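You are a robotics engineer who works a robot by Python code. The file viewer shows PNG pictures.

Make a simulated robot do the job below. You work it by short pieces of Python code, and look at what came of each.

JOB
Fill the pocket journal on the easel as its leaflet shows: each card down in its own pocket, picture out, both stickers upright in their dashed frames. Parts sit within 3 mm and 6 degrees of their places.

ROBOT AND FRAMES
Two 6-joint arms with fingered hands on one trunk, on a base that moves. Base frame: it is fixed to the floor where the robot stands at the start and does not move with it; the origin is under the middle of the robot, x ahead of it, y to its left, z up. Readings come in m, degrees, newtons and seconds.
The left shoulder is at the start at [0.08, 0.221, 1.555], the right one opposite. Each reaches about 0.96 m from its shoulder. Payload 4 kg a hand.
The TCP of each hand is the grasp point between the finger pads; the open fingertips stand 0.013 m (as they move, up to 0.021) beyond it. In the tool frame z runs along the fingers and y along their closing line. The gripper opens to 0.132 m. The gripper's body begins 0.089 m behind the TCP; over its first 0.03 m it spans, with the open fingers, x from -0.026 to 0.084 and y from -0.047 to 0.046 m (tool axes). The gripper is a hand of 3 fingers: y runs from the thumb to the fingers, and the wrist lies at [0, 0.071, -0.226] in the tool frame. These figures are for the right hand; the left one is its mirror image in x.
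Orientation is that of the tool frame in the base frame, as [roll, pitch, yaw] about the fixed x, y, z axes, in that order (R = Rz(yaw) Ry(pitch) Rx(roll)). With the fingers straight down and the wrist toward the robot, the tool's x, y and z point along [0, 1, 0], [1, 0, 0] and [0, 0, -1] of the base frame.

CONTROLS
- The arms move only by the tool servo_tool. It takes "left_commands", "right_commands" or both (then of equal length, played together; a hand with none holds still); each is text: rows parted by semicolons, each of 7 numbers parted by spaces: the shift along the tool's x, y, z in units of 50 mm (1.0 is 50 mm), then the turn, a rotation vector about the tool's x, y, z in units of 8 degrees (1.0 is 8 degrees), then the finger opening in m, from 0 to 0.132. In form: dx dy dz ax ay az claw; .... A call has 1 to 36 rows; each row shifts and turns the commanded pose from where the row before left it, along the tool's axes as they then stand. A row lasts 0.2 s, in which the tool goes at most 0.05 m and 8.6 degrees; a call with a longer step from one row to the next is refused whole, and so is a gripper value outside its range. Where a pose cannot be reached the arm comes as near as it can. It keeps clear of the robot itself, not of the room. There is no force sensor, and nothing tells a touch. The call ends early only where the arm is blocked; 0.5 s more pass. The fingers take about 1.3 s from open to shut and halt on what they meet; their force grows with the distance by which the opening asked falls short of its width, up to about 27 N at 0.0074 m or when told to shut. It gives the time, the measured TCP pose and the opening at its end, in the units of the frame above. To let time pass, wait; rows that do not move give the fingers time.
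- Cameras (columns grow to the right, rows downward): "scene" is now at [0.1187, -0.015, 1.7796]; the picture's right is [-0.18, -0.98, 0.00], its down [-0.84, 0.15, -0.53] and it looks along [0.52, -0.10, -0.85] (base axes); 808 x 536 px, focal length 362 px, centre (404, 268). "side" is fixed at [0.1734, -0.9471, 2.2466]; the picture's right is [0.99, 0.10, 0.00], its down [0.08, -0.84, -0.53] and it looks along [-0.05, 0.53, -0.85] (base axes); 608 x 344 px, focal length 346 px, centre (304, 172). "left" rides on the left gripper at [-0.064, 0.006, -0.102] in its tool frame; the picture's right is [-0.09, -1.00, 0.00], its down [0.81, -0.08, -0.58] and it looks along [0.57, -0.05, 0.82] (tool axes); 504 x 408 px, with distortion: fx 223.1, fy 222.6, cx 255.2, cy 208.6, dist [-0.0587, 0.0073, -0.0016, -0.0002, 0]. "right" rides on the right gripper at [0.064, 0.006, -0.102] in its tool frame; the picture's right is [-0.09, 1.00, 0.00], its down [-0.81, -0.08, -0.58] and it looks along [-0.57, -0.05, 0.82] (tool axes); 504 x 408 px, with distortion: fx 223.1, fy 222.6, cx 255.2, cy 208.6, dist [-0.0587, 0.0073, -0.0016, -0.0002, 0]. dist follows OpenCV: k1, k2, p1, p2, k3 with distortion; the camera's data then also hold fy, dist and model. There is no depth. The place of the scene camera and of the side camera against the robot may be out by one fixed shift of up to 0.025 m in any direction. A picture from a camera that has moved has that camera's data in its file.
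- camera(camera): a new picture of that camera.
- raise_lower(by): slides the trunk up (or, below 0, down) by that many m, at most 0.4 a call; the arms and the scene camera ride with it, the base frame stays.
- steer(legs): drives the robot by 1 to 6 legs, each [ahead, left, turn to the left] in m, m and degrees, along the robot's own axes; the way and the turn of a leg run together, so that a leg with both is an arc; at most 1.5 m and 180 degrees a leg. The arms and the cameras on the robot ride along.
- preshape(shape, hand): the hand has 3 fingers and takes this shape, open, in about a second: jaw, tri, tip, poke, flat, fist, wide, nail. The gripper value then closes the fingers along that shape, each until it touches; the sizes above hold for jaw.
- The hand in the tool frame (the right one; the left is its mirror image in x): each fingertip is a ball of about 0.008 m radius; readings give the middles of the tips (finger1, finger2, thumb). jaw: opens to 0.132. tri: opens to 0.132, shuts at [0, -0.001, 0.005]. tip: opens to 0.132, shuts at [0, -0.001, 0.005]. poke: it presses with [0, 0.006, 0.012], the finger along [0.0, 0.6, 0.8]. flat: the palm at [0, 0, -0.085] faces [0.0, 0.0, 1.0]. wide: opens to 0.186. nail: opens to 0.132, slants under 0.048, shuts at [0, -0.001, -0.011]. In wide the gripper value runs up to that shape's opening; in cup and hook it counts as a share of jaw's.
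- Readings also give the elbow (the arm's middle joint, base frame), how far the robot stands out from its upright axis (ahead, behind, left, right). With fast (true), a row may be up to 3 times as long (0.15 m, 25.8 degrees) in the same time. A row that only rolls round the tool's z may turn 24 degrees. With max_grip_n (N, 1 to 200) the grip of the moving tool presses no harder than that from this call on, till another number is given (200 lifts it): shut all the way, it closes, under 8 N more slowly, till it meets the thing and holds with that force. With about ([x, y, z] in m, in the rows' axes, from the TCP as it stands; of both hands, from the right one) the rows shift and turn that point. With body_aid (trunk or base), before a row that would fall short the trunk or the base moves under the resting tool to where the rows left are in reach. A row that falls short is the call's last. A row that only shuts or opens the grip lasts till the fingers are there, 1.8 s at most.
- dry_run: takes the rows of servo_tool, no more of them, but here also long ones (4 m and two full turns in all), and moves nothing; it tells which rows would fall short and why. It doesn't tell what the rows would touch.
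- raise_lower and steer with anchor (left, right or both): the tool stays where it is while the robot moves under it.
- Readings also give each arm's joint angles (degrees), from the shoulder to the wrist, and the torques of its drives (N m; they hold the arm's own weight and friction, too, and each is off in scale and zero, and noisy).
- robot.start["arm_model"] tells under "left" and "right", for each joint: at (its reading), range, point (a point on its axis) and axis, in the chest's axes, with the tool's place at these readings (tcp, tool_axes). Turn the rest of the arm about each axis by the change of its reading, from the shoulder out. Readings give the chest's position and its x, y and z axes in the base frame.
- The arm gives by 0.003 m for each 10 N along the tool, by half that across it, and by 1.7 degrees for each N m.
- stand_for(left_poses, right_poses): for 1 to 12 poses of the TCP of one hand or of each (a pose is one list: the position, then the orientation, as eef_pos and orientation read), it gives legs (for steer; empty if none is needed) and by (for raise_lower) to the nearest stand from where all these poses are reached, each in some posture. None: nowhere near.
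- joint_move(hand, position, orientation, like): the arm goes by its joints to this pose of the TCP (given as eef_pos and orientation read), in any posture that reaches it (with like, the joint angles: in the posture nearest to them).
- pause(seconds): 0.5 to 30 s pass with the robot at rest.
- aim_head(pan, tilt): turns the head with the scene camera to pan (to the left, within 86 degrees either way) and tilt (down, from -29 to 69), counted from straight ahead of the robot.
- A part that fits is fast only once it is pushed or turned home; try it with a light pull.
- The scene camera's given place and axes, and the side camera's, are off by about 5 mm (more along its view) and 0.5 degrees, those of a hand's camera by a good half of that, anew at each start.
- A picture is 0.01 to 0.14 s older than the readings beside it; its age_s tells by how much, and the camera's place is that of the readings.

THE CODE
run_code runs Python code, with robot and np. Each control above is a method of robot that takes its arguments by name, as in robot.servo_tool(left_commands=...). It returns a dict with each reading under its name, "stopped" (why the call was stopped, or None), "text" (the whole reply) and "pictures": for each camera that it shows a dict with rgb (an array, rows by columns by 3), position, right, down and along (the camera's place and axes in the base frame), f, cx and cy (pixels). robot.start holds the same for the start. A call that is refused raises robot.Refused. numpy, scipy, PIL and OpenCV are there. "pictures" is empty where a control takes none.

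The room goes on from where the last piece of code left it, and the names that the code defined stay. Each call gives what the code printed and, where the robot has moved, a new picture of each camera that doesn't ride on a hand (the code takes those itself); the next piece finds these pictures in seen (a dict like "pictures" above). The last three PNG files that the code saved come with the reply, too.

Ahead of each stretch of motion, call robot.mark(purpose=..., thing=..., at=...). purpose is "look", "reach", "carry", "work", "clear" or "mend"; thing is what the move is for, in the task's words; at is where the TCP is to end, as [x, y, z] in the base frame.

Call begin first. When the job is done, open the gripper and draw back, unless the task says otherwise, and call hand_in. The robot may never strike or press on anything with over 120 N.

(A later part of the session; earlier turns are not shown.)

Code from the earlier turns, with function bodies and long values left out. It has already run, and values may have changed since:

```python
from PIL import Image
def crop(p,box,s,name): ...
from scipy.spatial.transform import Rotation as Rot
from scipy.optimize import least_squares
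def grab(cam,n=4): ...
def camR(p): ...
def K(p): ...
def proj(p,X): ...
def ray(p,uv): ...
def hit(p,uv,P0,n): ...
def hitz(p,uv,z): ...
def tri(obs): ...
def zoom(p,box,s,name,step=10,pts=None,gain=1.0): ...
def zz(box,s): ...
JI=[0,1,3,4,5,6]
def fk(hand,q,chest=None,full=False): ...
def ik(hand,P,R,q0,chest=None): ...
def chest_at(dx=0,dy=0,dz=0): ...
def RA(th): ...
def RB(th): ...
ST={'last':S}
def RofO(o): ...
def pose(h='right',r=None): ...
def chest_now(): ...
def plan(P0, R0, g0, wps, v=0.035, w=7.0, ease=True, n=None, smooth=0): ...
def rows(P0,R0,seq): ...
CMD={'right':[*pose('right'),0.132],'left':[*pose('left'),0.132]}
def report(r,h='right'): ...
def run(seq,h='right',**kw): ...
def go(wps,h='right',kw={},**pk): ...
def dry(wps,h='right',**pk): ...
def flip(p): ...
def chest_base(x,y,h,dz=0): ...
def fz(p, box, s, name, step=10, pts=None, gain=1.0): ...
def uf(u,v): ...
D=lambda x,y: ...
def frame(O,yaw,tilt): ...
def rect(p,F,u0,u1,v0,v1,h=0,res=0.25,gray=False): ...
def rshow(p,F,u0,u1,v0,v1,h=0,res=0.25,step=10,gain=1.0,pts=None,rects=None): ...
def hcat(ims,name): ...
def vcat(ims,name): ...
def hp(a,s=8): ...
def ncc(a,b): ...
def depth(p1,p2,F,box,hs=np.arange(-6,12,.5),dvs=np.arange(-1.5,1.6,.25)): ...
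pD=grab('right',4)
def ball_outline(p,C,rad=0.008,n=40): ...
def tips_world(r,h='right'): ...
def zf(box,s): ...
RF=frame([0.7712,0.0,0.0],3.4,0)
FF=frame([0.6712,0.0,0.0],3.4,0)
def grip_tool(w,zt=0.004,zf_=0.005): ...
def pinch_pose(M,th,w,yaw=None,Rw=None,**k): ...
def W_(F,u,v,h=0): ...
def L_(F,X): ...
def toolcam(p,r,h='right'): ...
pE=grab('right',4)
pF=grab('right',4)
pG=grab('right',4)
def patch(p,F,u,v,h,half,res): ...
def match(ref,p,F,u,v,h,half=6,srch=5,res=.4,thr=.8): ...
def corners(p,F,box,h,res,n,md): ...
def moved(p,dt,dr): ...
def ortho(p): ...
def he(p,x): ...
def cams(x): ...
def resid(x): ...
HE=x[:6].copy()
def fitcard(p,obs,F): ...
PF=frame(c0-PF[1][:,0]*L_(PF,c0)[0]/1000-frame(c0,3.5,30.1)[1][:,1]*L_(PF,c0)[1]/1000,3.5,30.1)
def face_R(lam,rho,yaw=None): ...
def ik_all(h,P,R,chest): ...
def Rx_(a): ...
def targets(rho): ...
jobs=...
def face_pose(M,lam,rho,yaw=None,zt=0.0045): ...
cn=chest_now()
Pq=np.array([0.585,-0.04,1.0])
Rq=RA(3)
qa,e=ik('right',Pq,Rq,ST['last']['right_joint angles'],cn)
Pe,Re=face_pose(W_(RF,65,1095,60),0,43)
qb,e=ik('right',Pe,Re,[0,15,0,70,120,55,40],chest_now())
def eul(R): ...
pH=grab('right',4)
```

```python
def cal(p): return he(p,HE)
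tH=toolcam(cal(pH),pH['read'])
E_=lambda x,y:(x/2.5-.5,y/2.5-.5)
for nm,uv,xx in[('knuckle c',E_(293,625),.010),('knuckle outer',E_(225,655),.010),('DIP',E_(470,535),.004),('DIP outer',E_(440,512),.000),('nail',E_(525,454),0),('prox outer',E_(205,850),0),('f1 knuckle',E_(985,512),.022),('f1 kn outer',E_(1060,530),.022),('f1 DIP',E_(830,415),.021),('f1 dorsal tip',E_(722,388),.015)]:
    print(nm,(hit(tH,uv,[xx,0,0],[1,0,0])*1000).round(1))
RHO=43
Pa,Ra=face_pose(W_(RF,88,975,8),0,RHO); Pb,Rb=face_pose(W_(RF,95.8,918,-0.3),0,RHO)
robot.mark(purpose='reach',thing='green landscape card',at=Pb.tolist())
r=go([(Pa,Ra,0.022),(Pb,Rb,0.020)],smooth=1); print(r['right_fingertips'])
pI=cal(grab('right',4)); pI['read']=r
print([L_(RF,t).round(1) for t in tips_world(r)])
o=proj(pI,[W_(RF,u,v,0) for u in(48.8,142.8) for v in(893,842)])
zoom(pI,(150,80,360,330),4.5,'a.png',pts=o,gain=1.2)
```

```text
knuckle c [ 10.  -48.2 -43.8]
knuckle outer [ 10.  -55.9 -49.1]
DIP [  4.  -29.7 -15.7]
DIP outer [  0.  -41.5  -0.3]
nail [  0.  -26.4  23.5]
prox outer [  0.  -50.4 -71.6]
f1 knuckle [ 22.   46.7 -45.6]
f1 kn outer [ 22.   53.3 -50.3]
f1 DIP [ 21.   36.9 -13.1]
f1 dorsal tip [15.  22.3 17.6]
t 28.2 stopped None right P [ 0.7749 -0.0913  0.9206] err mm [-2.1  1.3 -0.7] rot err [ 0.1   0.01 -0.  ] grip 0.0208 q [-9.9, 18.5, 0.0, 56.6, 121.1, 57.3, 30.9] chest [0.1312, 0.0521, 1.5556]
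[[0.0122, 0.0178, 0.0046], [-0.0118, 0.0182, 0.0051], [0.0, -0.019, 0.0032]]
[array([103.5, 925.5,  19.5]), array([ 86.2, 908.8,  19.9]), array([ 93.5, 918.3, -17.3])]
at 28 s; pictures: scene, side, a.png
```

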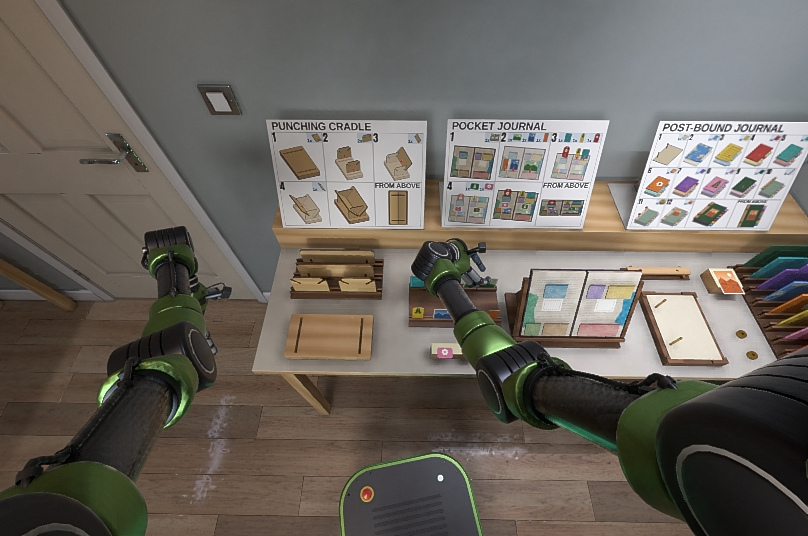

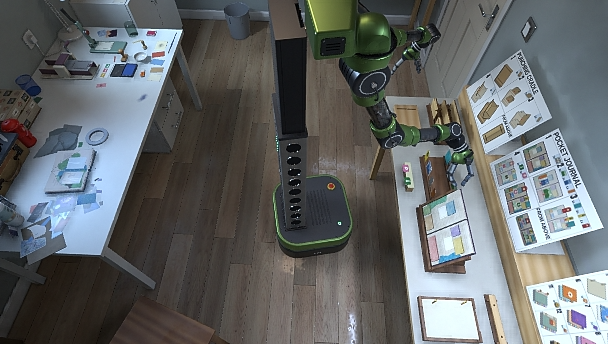

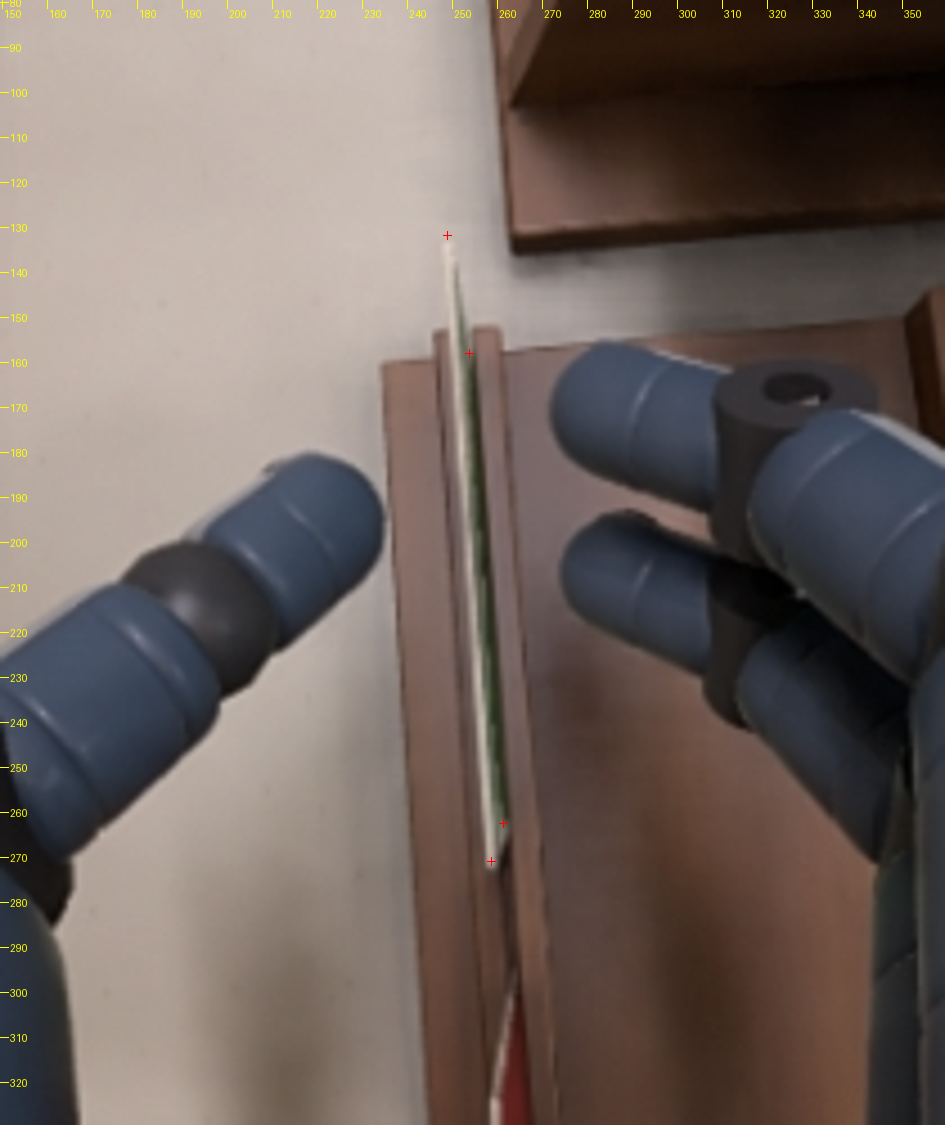

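```python
# camera in the tool frame (mean of the readings so far), for a second estimate of the tool pose
raw=[toolcam(p,p['read']) for p in (pD,pE,pF,pG,pH)]
TC=dict(raw[0]); TC['position']=np.mean([t['position'] for t in raw],0)
for k in('right','down','along'): TC[k]=np.mean([t[k] for t in raw],0)
TC=cal(ortho(TC)); print(TC['position'])
def tool_from_cam(p):
    R=camR(ortho(p)).T@camR(TC); return p['position']-R@TC['position'],R
z_=zz((150,80),4.5)
Pt,Rt=tool_from_cam(pI); print('tool from cam',Pt,'cmd',CMD['right'][0],L_(RF,Pt+Rt@[0,0,.0045]))
for nm,uv,z in[('top R',z_(449,245),.893),('top L',z_(491,868),.893),('slot back',z_(502,920),.842),('slot front',z_(517,920),.842),('rail back',z_(480,920),.842),('rail front',z_(547,920),.842)]:
    print(nm,L_(RF,hitz(pI,uv,z)).round(1))
for nm,uv,xx in[('thumb pad',z_(384,515),0),('f1 pad',z_(551,415),.012),('f2 pad',z_(560,575),-.012)]: print(nm,(hit(TC,uv,[xx,0,0],[1,0,0])*1000).round(1))
```

```text
[ 0.0639  0.0068 -0.1011]
tool from cam [ 0.7752 -0.0908  0.9199] cmd [ 0.777  -0.0926  0.9213] [ 93.9392 916.6514   1.3817]
top R [141.2 893.    0.2]
top L [ 47.9 893.   -0.1]
slot back [ 30.8 842.   -1.6]
slot front [ 30.6 842.    1.3]
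rail back [ 31.  842.   -5.7]
rail front [ 30.3 842.    6.9]
thumb pad [  0.  -10.4   6. ]
f1 pad [12.  11.   5.4]
f2 pad [-12.   11.    7.1]
at 28 s; pictures: none, as the robot has not moved
```

```python
Pg,Rg=face_pose(W_(RF,96.3,880.8,-2.0),0,RHO)
robot.mark(purpose='reach',thing='green landscape card',at=Pg.tolist())
seq=plan(*CMD['right'],[(Pg,Rg,0.012)],v=0.014)+[(Pg,Rg,0.012),(Pg,Rg,0.0)]
r=run(seq,max_grip_n=8); print(r['right_fingertips'])
pJ=cal(grab('right',3)); pJ['read']=r
print([L_(RF,t).round(1) for t in tips_world(r)]); Pt,Rt=tool_from_cam(pJ); print(L_(RF,Pt+Rt@[0,0,.0045]))
o=proj(pJ,[W_(RF,u,v,0) for u in(48.3,142.3) for v in(893,842)])
zoom(pJ,(150,80,360,330),4.5,'a.png',pts=o,gain=1.2)
```

```text
t 30.7 stopped None right P [ 0.7781 -0.0917  0.8828] err mm [-0.6  1.2 -1.3] rot err [ 0.1   0.01 -0.1 ] grip 0.0 q [-9.7, 23.0, 0.0, 43.0, 115.6, 52.8, 40.7] chest [0.1319, 0.0528, 1.555]
[[0.0127, 0.0072, 0.0044], [-0.0118, 0.0071, 0.005], [0.0, -0.0061, 0.0026]]
[array([104.2, 888.2,   5.8]), array([ 86.7, 871.1,   5.7]), array([ 93.7, 880.9,  -7.5])]
[ 94.4455 880.2329  -1.3984]
at 31 s; pictures: scene, side, a.png
```

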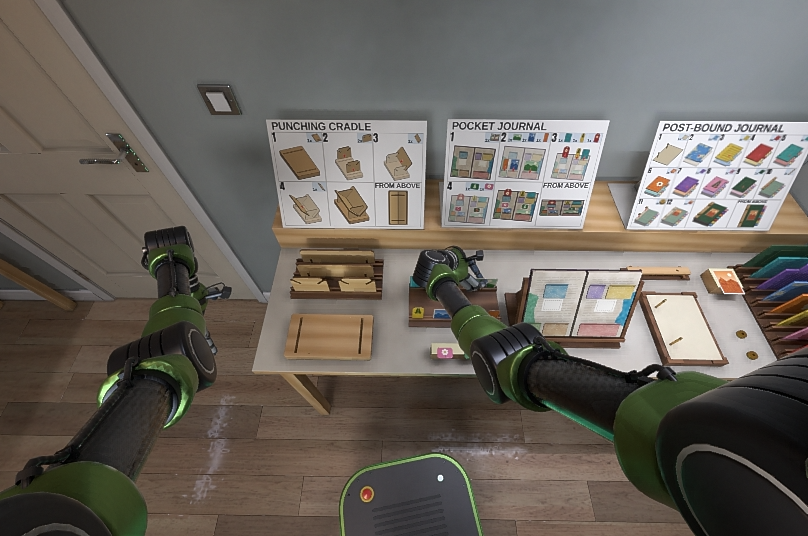

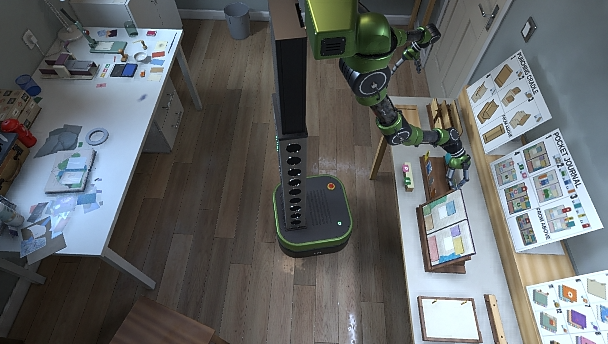

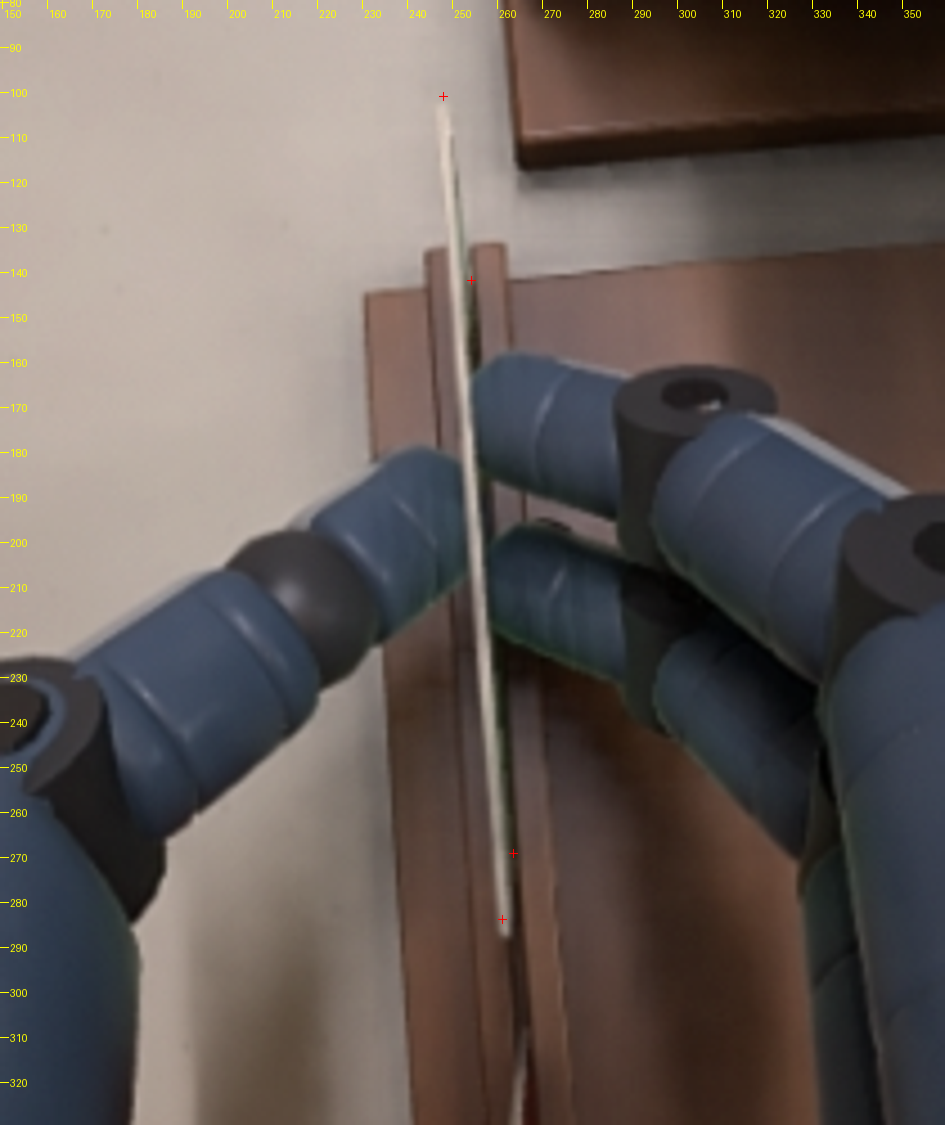

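```python
P1,R1=face_pose(W_(RF,96.3,908,-2.0),0,RHO); P2,R2=face_pose(W_(RF,90,985,25),0,RHO)
robot.mark(purpose='carry',thing='green landscape card',at=P2.tolist())
r=go([(P1,R1,0.0),(P2,R2,0.0)],v=0.02,smooth=1); print(r['right_fingertips'])
pK=cal(grab('right',3)); pK['read']=r
zoom(pK,(150,80,360,330),4.5,'a.png',gain=1.2)
sdK=grab('side',2); scK=grab('scene',2)
hcat([zoom(sdK,(410,130,490,220),7,None),zoom(scK,(430,230,520,320),7,None)],'b.png')
```

```text
t 32.7 stopped None right P [ 0.7511 -0.0876  0.9857] err mm [-0.3  0.7 -2.6] rot err [-0.    0.07 -0.07] grip 0.0 q [-11.6, 11.8, 0.0, 77.5, 127.3, 66.7, 18.8] chest [0.1314, 0.0528, 1.555]
[[0.012, 0.0061, 0.0043], [-0.0118, 0.0078, 0.0039], [0.0008, -0.005, 0.0028]]
at 33 s; pictures: scene, side, a.png, b.png
```

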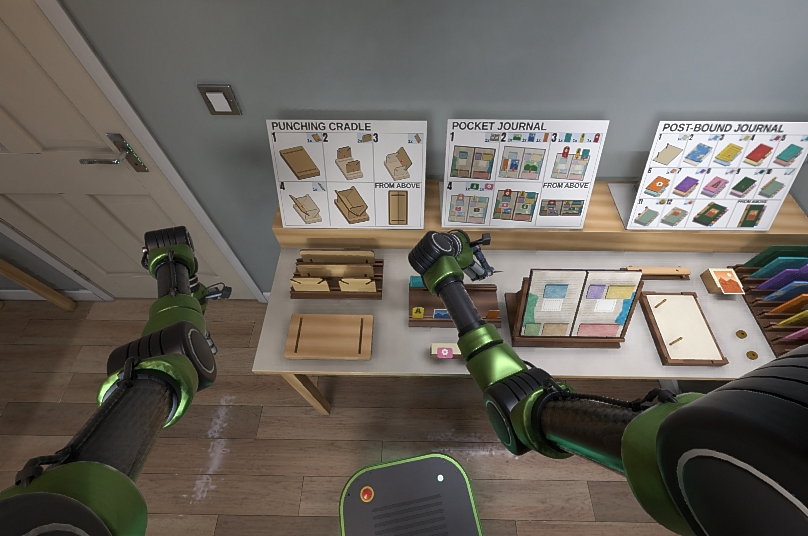

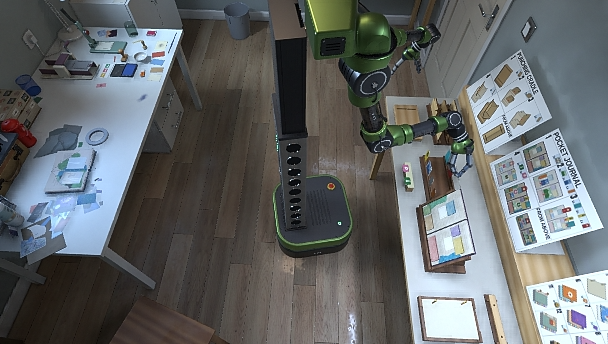

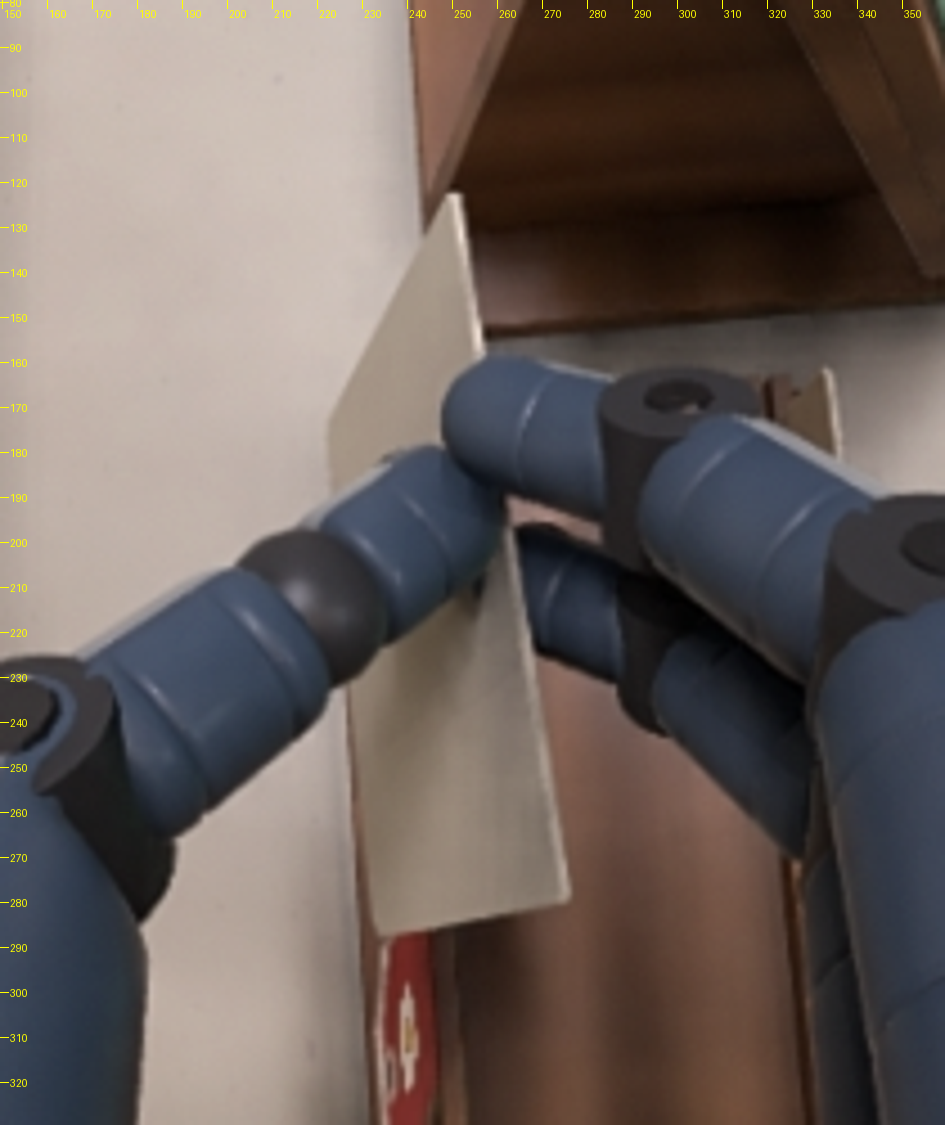

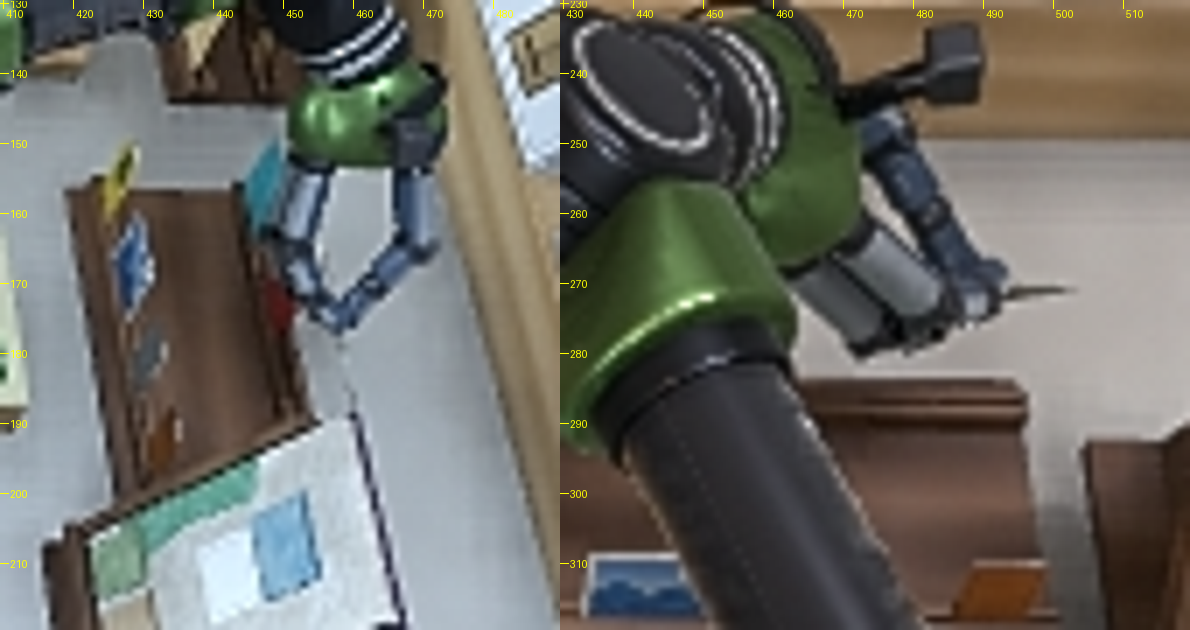

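```python
r2=robot.camera(camera='right'); print(r2.get('clock'),r2['text'][:300])
pL=cal(grab('right',3))
z_=zz((150,80),4.5)
def cardpose(p,obs,w,hh,x0=None,F=None):
    # obs: name->uv of corners TL TR BL BR (card seen from the front); returns origin (top middle) and axes U,V,N
    L={'TL':(-w/2,0,0),'TR':(w/2,0,0),'BL':(-w/2,-hh,0),'BR':(w/2,-hh,0)}
    Lp=np.array([L[k] for k in obs]); uv=np.array(list(obs.values()))
    def f(y): return (proj(p,F[0]+y[:3]/1000+Lp@(F[1]@Rot.from_rotvec(np.radians(y[3:])).as_matrix()).T/1000)-uv).ravel()
    s=least_squares(f,np.zeros(6) if x0 is None else x0); y=s.x
    return (F[0]+y[:3]/1000,F[1]@Rot.from_rotvec(np.radians(y[3:])).as_matrix()),y.round(1),np.abs(s.fun).max().round(2)
Pt,Rt=tool_from_cam(pK)
F0=(Pt+Rt@[0,0,.0045]+[0,0,.013],RF[1])
ob={'TR':z_(455,195),'BR':z_(327,420),'BL':z_(379,936),'TL':z_(567,898)}
for hh in(62,64,66,68,70): print(hh,*cardpose(pK,ob,94,hh,np.array([0,0,-5,20,0,0.]),F0)[1:])
hcat([zoom(p,(200,110,300,300),6,None,gain=1.3) for p in (pK,pL)],'a.png')
print(np.abs(pK['rgb'].astype(float)-pL['rgb']).max())
```

```text
None taken
62 [ -4.5  -1.5 -11.9  28.9   1.5 -13. ] 0.2
64 [ -4.6  -1.4 -11.9  28.3   1.6 -12.6] 0.44
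66 [ -4.6  -1.3 -11.8  27.9   1.7 -12.2] 1.07
68 [ -4.7  -1.3 -11.8  27.4   1.9 -11.8] 1.68
70 [ -4.7  -1.2 -11.8  27.    2.  -11.4] 2.29
6.0
at 33 s; pictures: a.png
```

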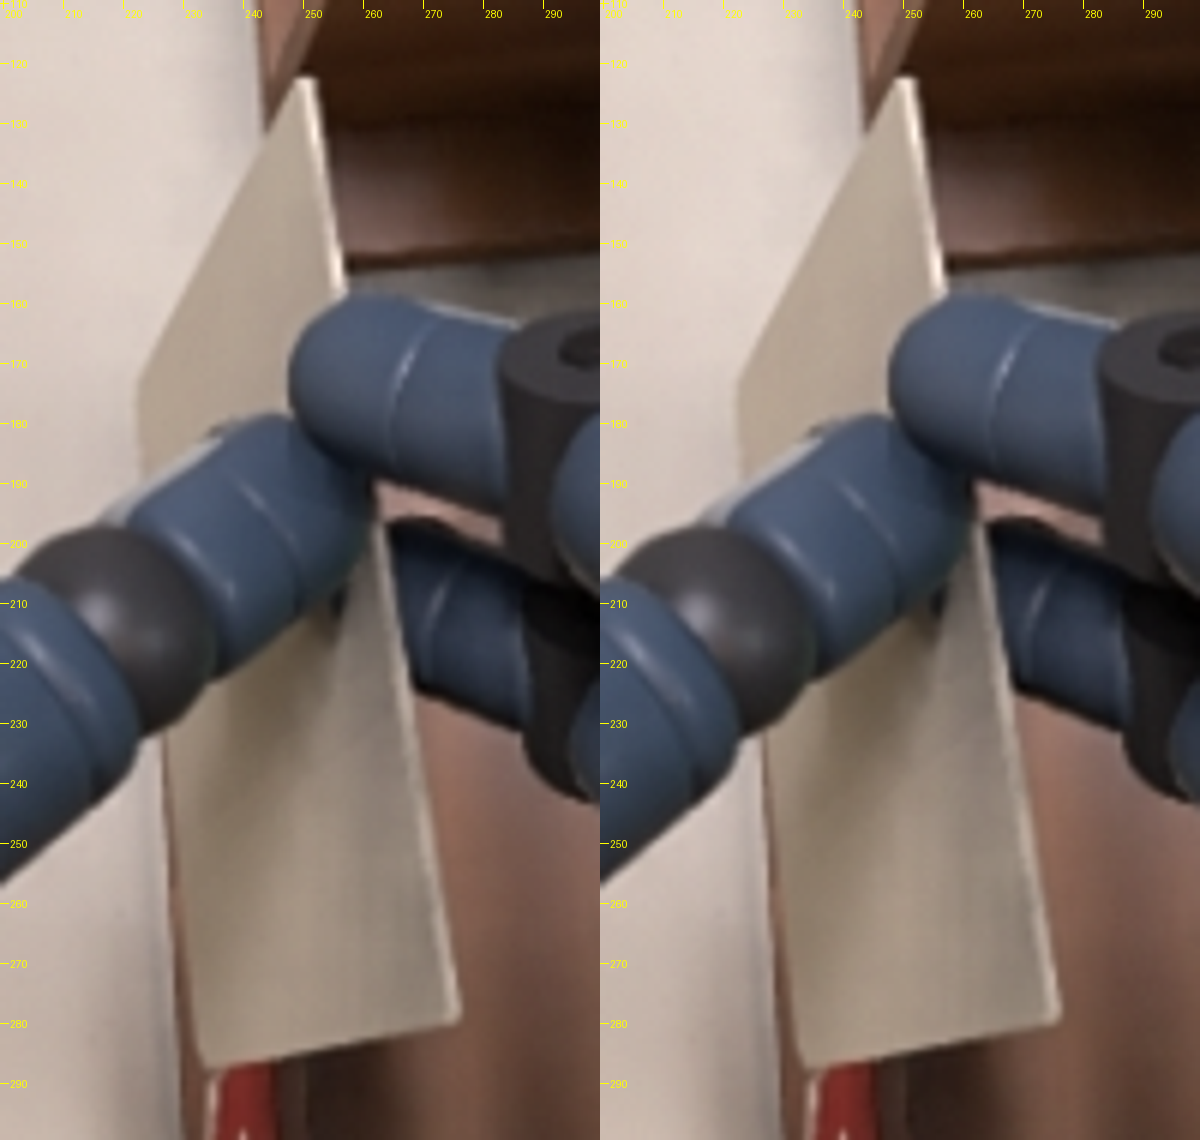

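```python
CF,y,e=cardpose(pK,ob,94,62.5,np.array([0,0,-5,20,0,0.]),F0); print(y,e)
tips=np.array(pK['read']['right_fingertips'])
for nm,t in zip(('f1','f2','thumb'),tips): print(nm,L_(CF,Pt+Rt@t).round(1))
print('card axes in tool',(Rt.T@CF[1]).round(3))
for nm,(u,v) in dict(TL=(-47,0),TR=(47,0),BL=(-47,-62.5),BR=(47,-62.5)).items(): print(nm,W_(CF,u,v),L_(RF,W_(CF,u,v)).round(1))
o=np.vstack([ball_outline(pK,Pt+Rt@t,n=14) for t in tips])
zoom(pK,(215,145,300,235),12,'a.png',gain=1.7,pts=o)
hcat([zoom(p,(215,145,300,235),7,None,gain=1.7) for p in (pJ,pK)],'b.png')
```

```text
[ -4.5  -1.4 -11.9  28.7   1.5 -12.9] 0.13
f1 [ 5.7  8.5 -2.4]
f2 [-8.4 -8.2  7.3]
thumb [-1.1 -4.4 -8.7]
card axes in tool [[ 0.574  0.74  -0.35 ]
 [-0.079  0.475  0.876]
 [ 0.815 -0.476  0.331]]
TL [ 0.7405 -0.0451  0.9933] [ 43.2 993.3  33.3]
TR [ 0.7535 -0.1361  0.9738] [134.8 973.8  25.8]
BL [ 0.7692 -0.0296  0.94  ] [ 29.4 940.    3.7]
BR [ 0.7822 -0.1206  0.9205] [121.  920.5  -3.8]
at 33 s; pictures: a.png, b.png
```

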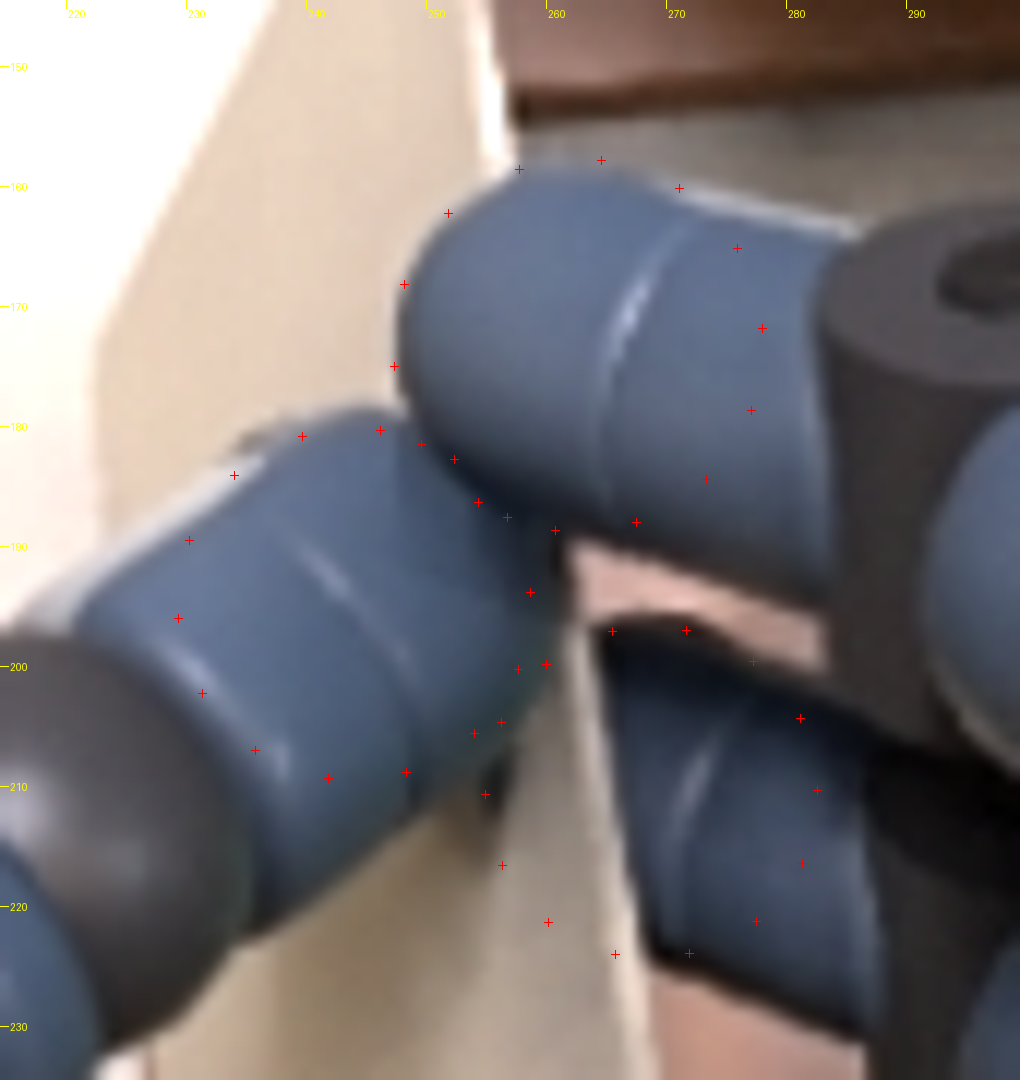

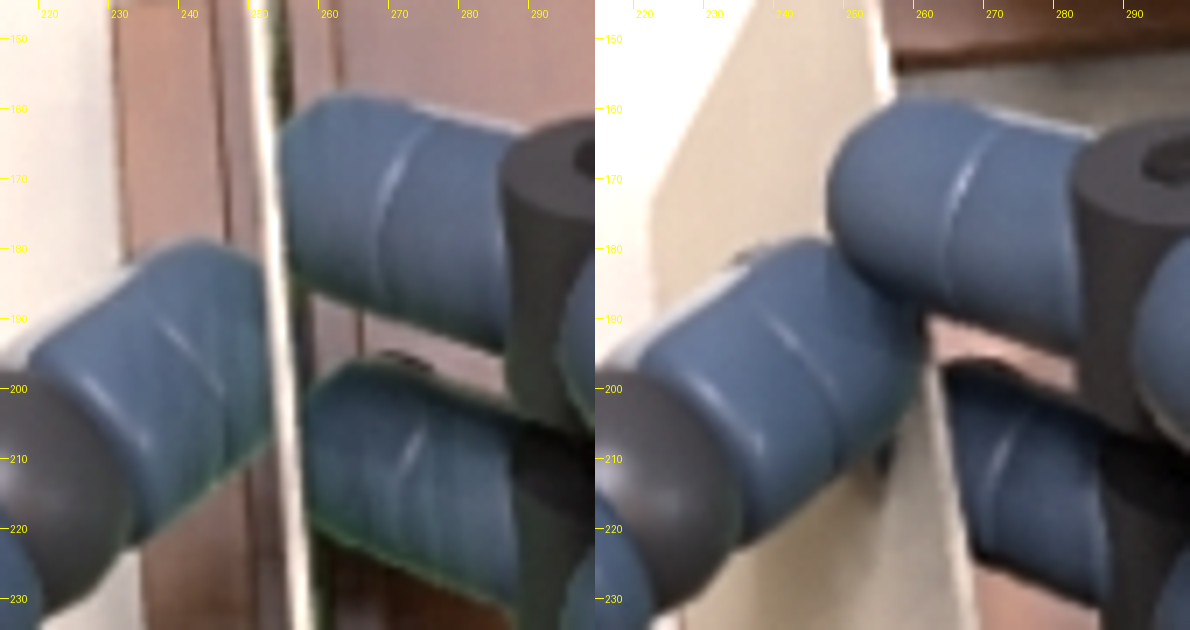

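```python
CT_R=Rt.T@CF[1]; CT_p=Rt.T@(CF[0]-Pt)   # card frame in the tool
def pose_for_card(O,M,CT=None):
    cp,cR=CT or (CT_p,CT_R); R=M@cR.T; return np.array(O)-R@cp,R
def Rn(M,a): return M@Rot.from_euler('z',a,degrees=True).as_matrix()
cn=chest_now()
for roll in(-13,-8,-4):
  for dz in(0,-.06,-.1,-.14):
    P,R=pose_for_card(W_(RF,97,900,0),Rn(RF[1],roll)); q,e=ik('right',P,R,ST['last']['right_joint angles'],(cn[0]+[0,0,dz],cn[1])); print(roll,dz,q[JI].round(),round(e,1))
jobsL={'green':[(W_(RF,95,882),8),(W_(RF,90,980,20),8),(W_(PF,67,92,20),-8),(W_(PF,67,112,50),-8)],
'blue':[(W_(FF,-10,884),8),(W_(FF,-10,960),8),(W_(PF,-47,92,20),-8),(W_(PF,-47,112,50),-8)],
'orange':[(W_(FF,126,882),8),(W_(PF,-107,92,20),-8),(W_(PF,-107,112,50),-8)]}
jobsR={'teal':[(W_(RF,-80,888),6),(W_(RF,-80,990),6),(W_(PF,92,205,3),33),(W_(PF,92,240,25),25)],
'yellow':[(W_(FF,-82,885),6),(W_(PF,30,205,3),33),(W_(PF,30,240,25),25)],
'red':[(W_(RF,-3,893),6),(W_(PF,-68,205,3),33),(W_(PF,-68,250,25),25)]}
for bx,by,hd,dz in[(.21,-.04,0,-.1),(.21,0,0,-.12),(.18,0,-5,-.12),(.22,-.02,5,-.08)]:
    ch=chest_base(bx,by,hd,dz); print(bx,by,hd,dz)
    for nm,L in jobsL.items():
      for seed in([10,15,0,75,-40,-60,-140],[10,15,0,75,140,60,40]):
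        out=[]
        for rho in(-15,-8,0,8):
            res=[ik('left',P,face_R(l,rho),seed,ch) for P,l in L]
            if max(e for q,e in res)<.5: Q=np.array([q for q,e in res]); out.append((rho,int(Q[:,4].max()),int(Q[:,6].min()),int(Q[:,3].min()),int(np.abs(Q[:,5]).max())))
        print('   L',nm,out)
    for nm,L in jobsR.items():
        out=[]
        for rho in(15,20,25,30,35):
            res=[ik('right',P,face_R(l,rho),[10,15,0,75,140,60,20],ch) for P,l in L]
            if max(e for q,e in res)<.5: Q=np.array([q for q,e in res]); out.append((rho,int(Q[:,4].max()),int(Q[:,3].min()),int(Q[:,5].max())))
        print('   R',nm,out)
TOP=(W_(RF,0,842,0),np.array([RF[1][:,0],-RF[1][:,2],[0,0,1.]]).T)
vcat([rshow(p,TOP,-60,160,-15,15,res=.18,gain=1.6) for p in (pI,cal(pH),pK)],'a.png')
```

```text
-13 0 [ -6.  44.  12. 136.  53.  17.] 9.6
-13 -0.06 [ -6.  34.  40. 142.  70.   3.] 0.0
-13 -0.1 [ -6.  31.  53. 144.  77.  -3.] 0.0
-13 -0.14 [ -6.  30.  62. 145.  83.  -7.] 0.0
-8 0 [ -7.  43.  12. 131.  54.  20.] 17.3
-8 -0.06 [ -8.  38.  30. 136.  68.   8.] 0.0
-8 -0.1 [ -8.  33.  47. 139.  76.   0.] 0.0
-8 -0.14 [ -8.  31.  57. 139.  83.  -5.] 0.0
-4 0 [ -8.  42.  12. 128.  55.  21.] 23.8
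-4 -0.06 [ -9.  46.  12. 130.  64.  17.] 0.8
-4 -0.1 [ -9.  35.  41. 134.  76.   3.] 0.0
-4 -0.14 [ -9.  32.  53. 136.  82.  -3.] 0.0
0.21 -0.04 0 -0.1
   L green [(0, -18, -146, 36, 85), (8, -11, -144, 51, 82)]
   L green [(0, 161, 33, 36, 85)]
   L blue [(-15, -28, -155, 58, 92), (-8, -22, -154, 68, 90), (0, -15, -152, 76, 87), (8, -8, -151, 83, 83)]
   L blue [(-15, 151, 24, 58, 92), (-8, 157, 25, 68, 90)]
   L orange [(-15, -32, -136, 74, 93), (-8, -28, -135, 80, 90), (0, -22, -134, 85, 85), (8, -16, -133, 90, 80)]
   L orange [(-15, 147, 43, 74, 93), (-8, 151, 44, 80, 90), (0, 157, 45, 85, 85), (8, 162, 46, 90, 80)]
   R teal [(25, 163, 39, 106), (30, 159, 27, 103)]
   R yellow [(25, 161, 64, 108), (30, 156, 58, 106), (35, 152, 50, 104)]
   R red [(20, 162, 65, 113), (25, 158, 61, 112), (30, 154, 55, 110), (35, 150, 49, 109)]
0.21 0 0 -0.12
   L green [(8, -13, -141, 37, 84)]
   L green []
   L blue [(-15, -30, -153, 48, 96), (-8, -24, -151, 59, 94), (0, -17, -149, 69, 90), (8, -10, -147, 77, 87)]
   L blue [(-15, 149, 26, 48, 96), (-8, 155, 28, 59, 94), (0, 162, 30, 69, 90)]
   L orange [(-15, -33, -133, 68, 94), (-8, -28, -132, 76, 91), (0, -23, -131, 82, 87), (8, -18, -130, 87, 82)]
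   L orange [(-15, 146, 46, 68, 94), (-8, 151, 47, 76, 91), (0, 156, 48, 82, 87), (8, 161, 49, 87, 82)]
   R teal [(30, 161, 51, 105), (35, 157, 43, 102)]
   R yellow [(25, 162, 76, 110), (30, 158, 71, 107), (35, 154, 66, 105)]
   R red [(25, 158, 72, 114), (30, 154, 68, 112), (35, 150, 63, 110)]
0.18 0 -5 -0.12
   L green [(8, -13, -142, 38, 83)]
   L green []
   L blue [(-15, -29, -154, 49, 95), (-8, -24, -152, 60, 93), (0, -17, -150, 69, 90), (8, -9, -148, 77, 86)]
   L blue [(-15, 150, 25, 49, 95), (-8, 155, 27, 60, 93), (0, 162, 29, 69, 90)]
   L orange [(-15, -32, -135, 69, 93), (-8, -28, -134, 76, 90), (0, -23, -132, 82, 86), (8, -17, -131, 87, 82)]
   L orange [(-15, 147, 44, 69, 93), (-8, 151, 45, 76, 90), (0, 156, 47, 82, 86), (8, 162, 48, 87, 82)]
   R teal [(30, 161, 26, 101)]
   R yellow [(25, 162, 66, 106), (30, 158, 60, 104), (35, 154, 54, 102)]
   R red [(20, 163, 62, 111), (25, 159, 58, 110), (30, 155, 53, 108), (35, 151, 47, 106)]
0.22 -0.02 5 -0.08
   L green [(8, -12, -142, 29, 77)]
   L green []
   L blue [(-15, -29, -151, 42, 89), (-8, -23, -150, 55, 87), (0, -16, -149, 65, 83), (8, -9, -148, 73, 80)]
   L blue [(-15, 150, 28, 42, 89), (-8, 156, 29, 55, 87), (0, 163, 30, 65, 83)]
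   L orange [(-15, -33, -131, 64, 89), (-8, -28, -131, 70, 86), (0, -23, -130, 76, 82), (8, -18, -129, 81, 77)]
   L orange [(-15, 146, 48, 64, 89), (-8, 151, 48, 70, 86), (0, 156, 49, 76, 82), (8, 161, 50, 81, 77)]
   R teal [(30, 161, 45, 101), (35, 157, 35, 98)]
   R yellow [(25, 162, 71, 106), (30, 158, 65, 104), (35, 154, 59, 101)]
   R red [(20, 163, 73, 112), (25, 159, 69, 111), (30, 154, 64, 109), (35, 150, 59, 107)]
at 33 s; pictures: a.png
```

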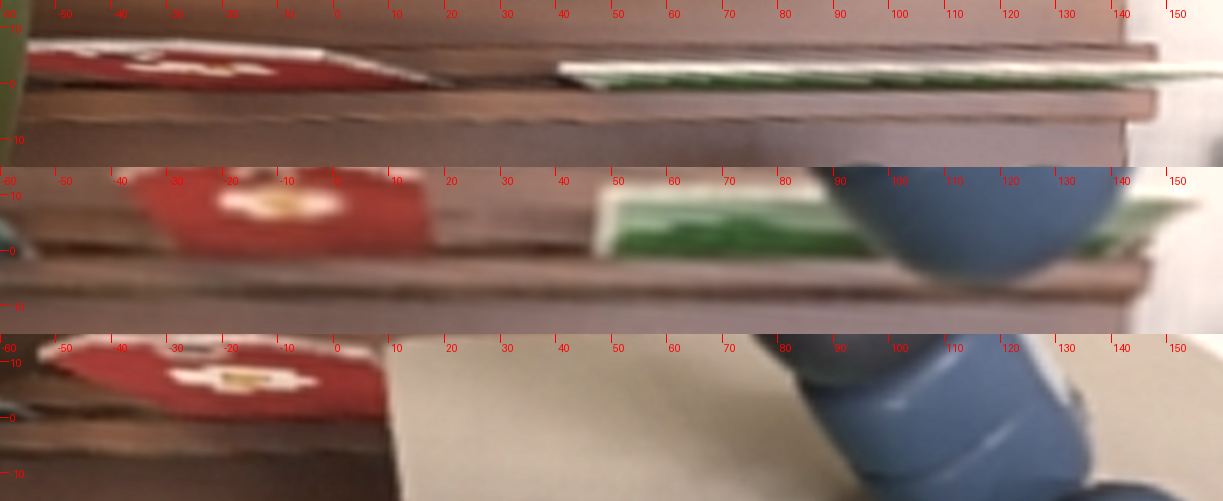

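```python
def corners_w(CFx,w,hh): return {nm:W_(CFx,u,v) for nm,(u,v) in dict(TL=(-w/2,0),TR=(w/2,0),BL=(-w/2,-hh),BR=(w/2,-hh)).items()}
Mc=Rn(RF[1],-6); Oc=W_(RF,138,853,0)-Mc@np.array([.047,-.0625,0])
P1,R1=pose_for_card(Oc,Mc)
robot.mark(purpose='mend',thing='green landscape card',at=P1.tolist())
r=robot.raise_lower(by=-0.10,anchor='right'); ST['last']=r; report(r); print(r['left_eef_pos'])
pM=cal(grab('right',2)); print('change',np.abs(pM['rgb'][120:290,222:276].astype(float)-pK['rgb'][120:290,222:276]).mean())
hcat([zoom(p,(200,110,300,300),5,None,gain=1.3) for p in (pK,pM)],'a.png')
```

```text
t 34.8 stopped None right P [ 0.7526 -0.0877  0.9879] err mm [ 1.2  0.6 -0.4] rot err [-0.    0.07 -0.07] grip 0.0 q [-11.6, 12.3, 0.0, 93.8, 131.5, 77.4, 5.1] chest [0.1306, 0.0524, 1.4554]
[0.5734, 0.581, 0.8425]
change 2.0676107480029047
at 35 s; pictures: scene, side, a.png
```

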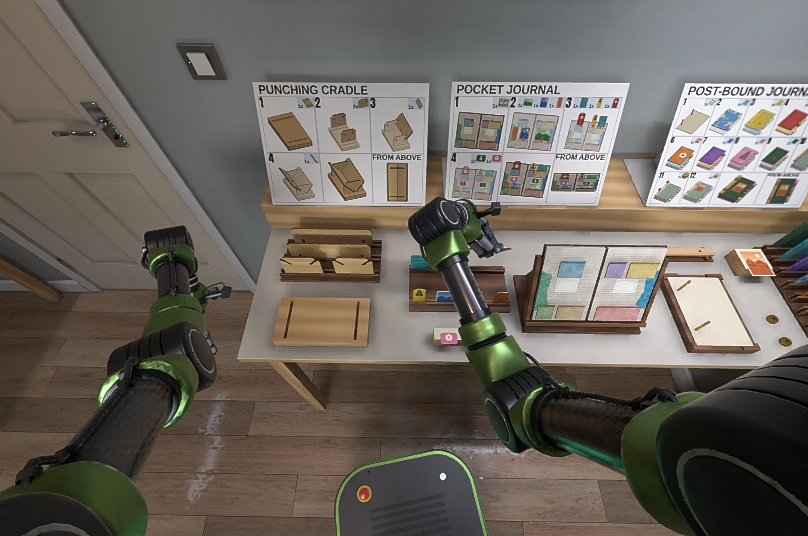

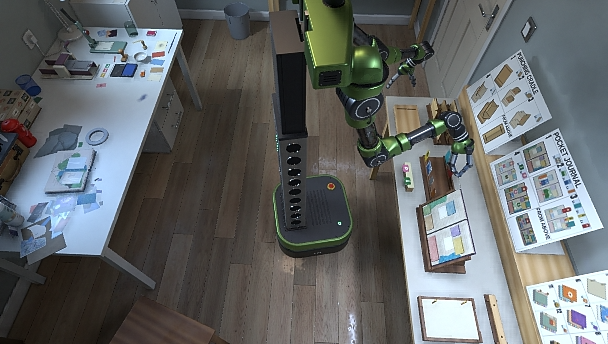

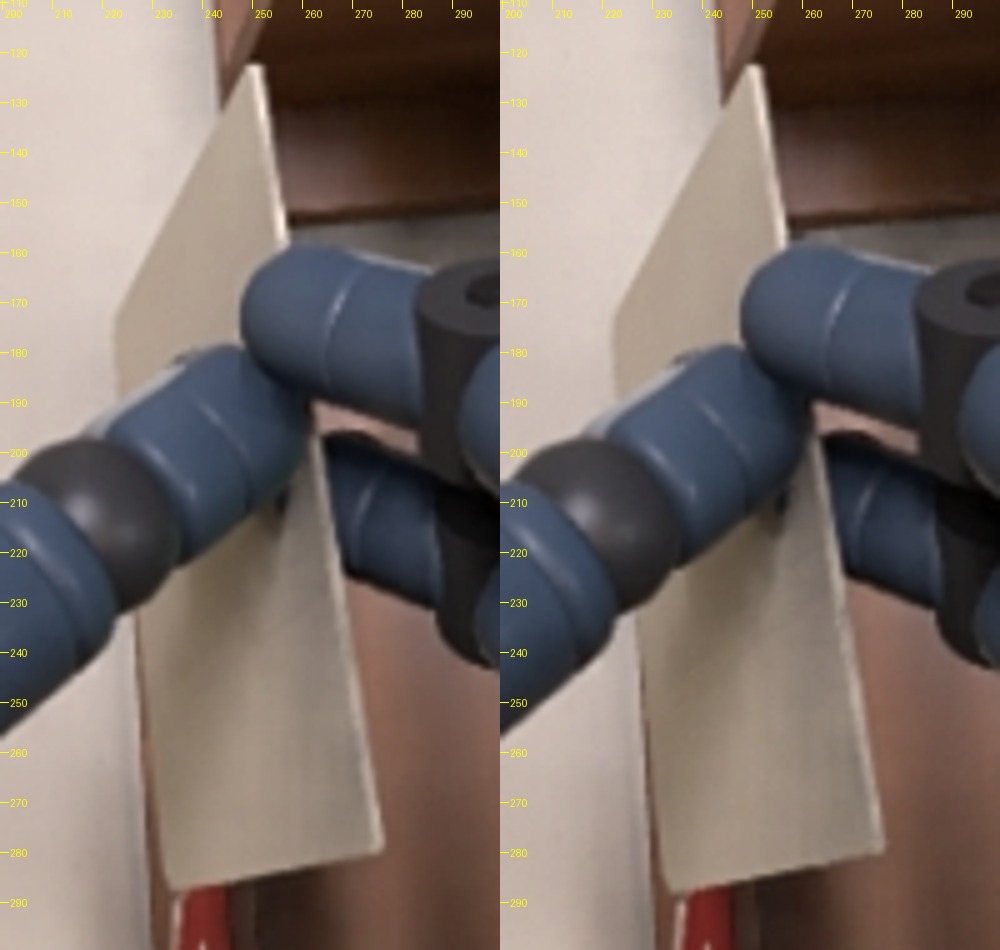

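```python
# interpolate the card's pose, so that its corners stay clear of the red tag
Pm,Rm_=pose_for_card(W_(RF,100,960,4),Rn(RF[1],-8)@Rx_(8))
seq=plan(*CMD['right'],[(Pm,Rm_,0.0),(P1,R1,0.0)],v=0.018,w=5,smooth=1)
for p,R,g in seq: print({k:L_(RF,v).round(0).tolist() for k,v in corners_w((p+R@CT_p,R@CT_R),94,62.5).items() if k[0]=='B'})
r=run(seq)
pN=cal(grab('right',4)); pN['read']=r
Pt2,Rt2=tool_from_cam(pN); CFn=(Pt2+Rt2@CT_p,Rt2@CT_R); cw=corners_w(CFn,94,62.5); print({k:L_(RF,v).round(1) for k,v in cw.items()})
o=proj(pN,list(cw.values())+[W_(RF,u,842,h) for u in(30,148) for h in(-1.3,1.3)])
zoom(pN,(180,100,320,310),6,'a.png',gain=1.3,pts=o)
```

```text
{'BL': [33.0, 939.0, 2.0], 'BR': [125.0, 920.0, -5.0]}
{'BL': [35.0, 933.0, 1.0], 'BR': [127.0, 915.0, -4.0]}
{'BL': [38.0, 925.0, -0.0], 'BR': [130.0, 908.0, -4.0]}
{'BL': [40.0, 917.0, -2.0], 'BR': [133.0, 902.0, -5.0]}
{'BL': [43.0, 909.0, -3.0], 'BR': [136.0, 895.0, -4.0]}
{'BL': [44.0, 897.0, -3.0], 'BR': [138.0, 884.0, -3.0]}
{'BL': [45.0, 882.0, -2.0], 'BR': [138.0, 871.0, -2.0]}
{'BL': [45.0, 870.0, -0.0], 'BR': [138.0, 860.0, -0.0]}
{'BL': [45.0, 863.0, -0.0], 'BR': [138.0, 853.0, 0.0]}
t 37.2 stopped None right P [ 0.782  -0.0926  0.918 ] err mm [ 0.3  0.4 -1.3] rot err [ 0.11 -0.11 -0.08] grip 0.0 q [-8.3, 31.8, 0.0, 51.9, 137.1, 80.0, -1.7] chest [0.1311, 0.0525, 1.4554]
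{'TL': array([ 50.3, 922.4,   0.9]), 'TR': array([143.8, 912.4,   0.8]), 'BL': array([ 43.7, 860.2,   0.6]), 'BR': array([137.2, 850.3,   0.5])}
at 37 s; pictures: scene, side, a.png
```

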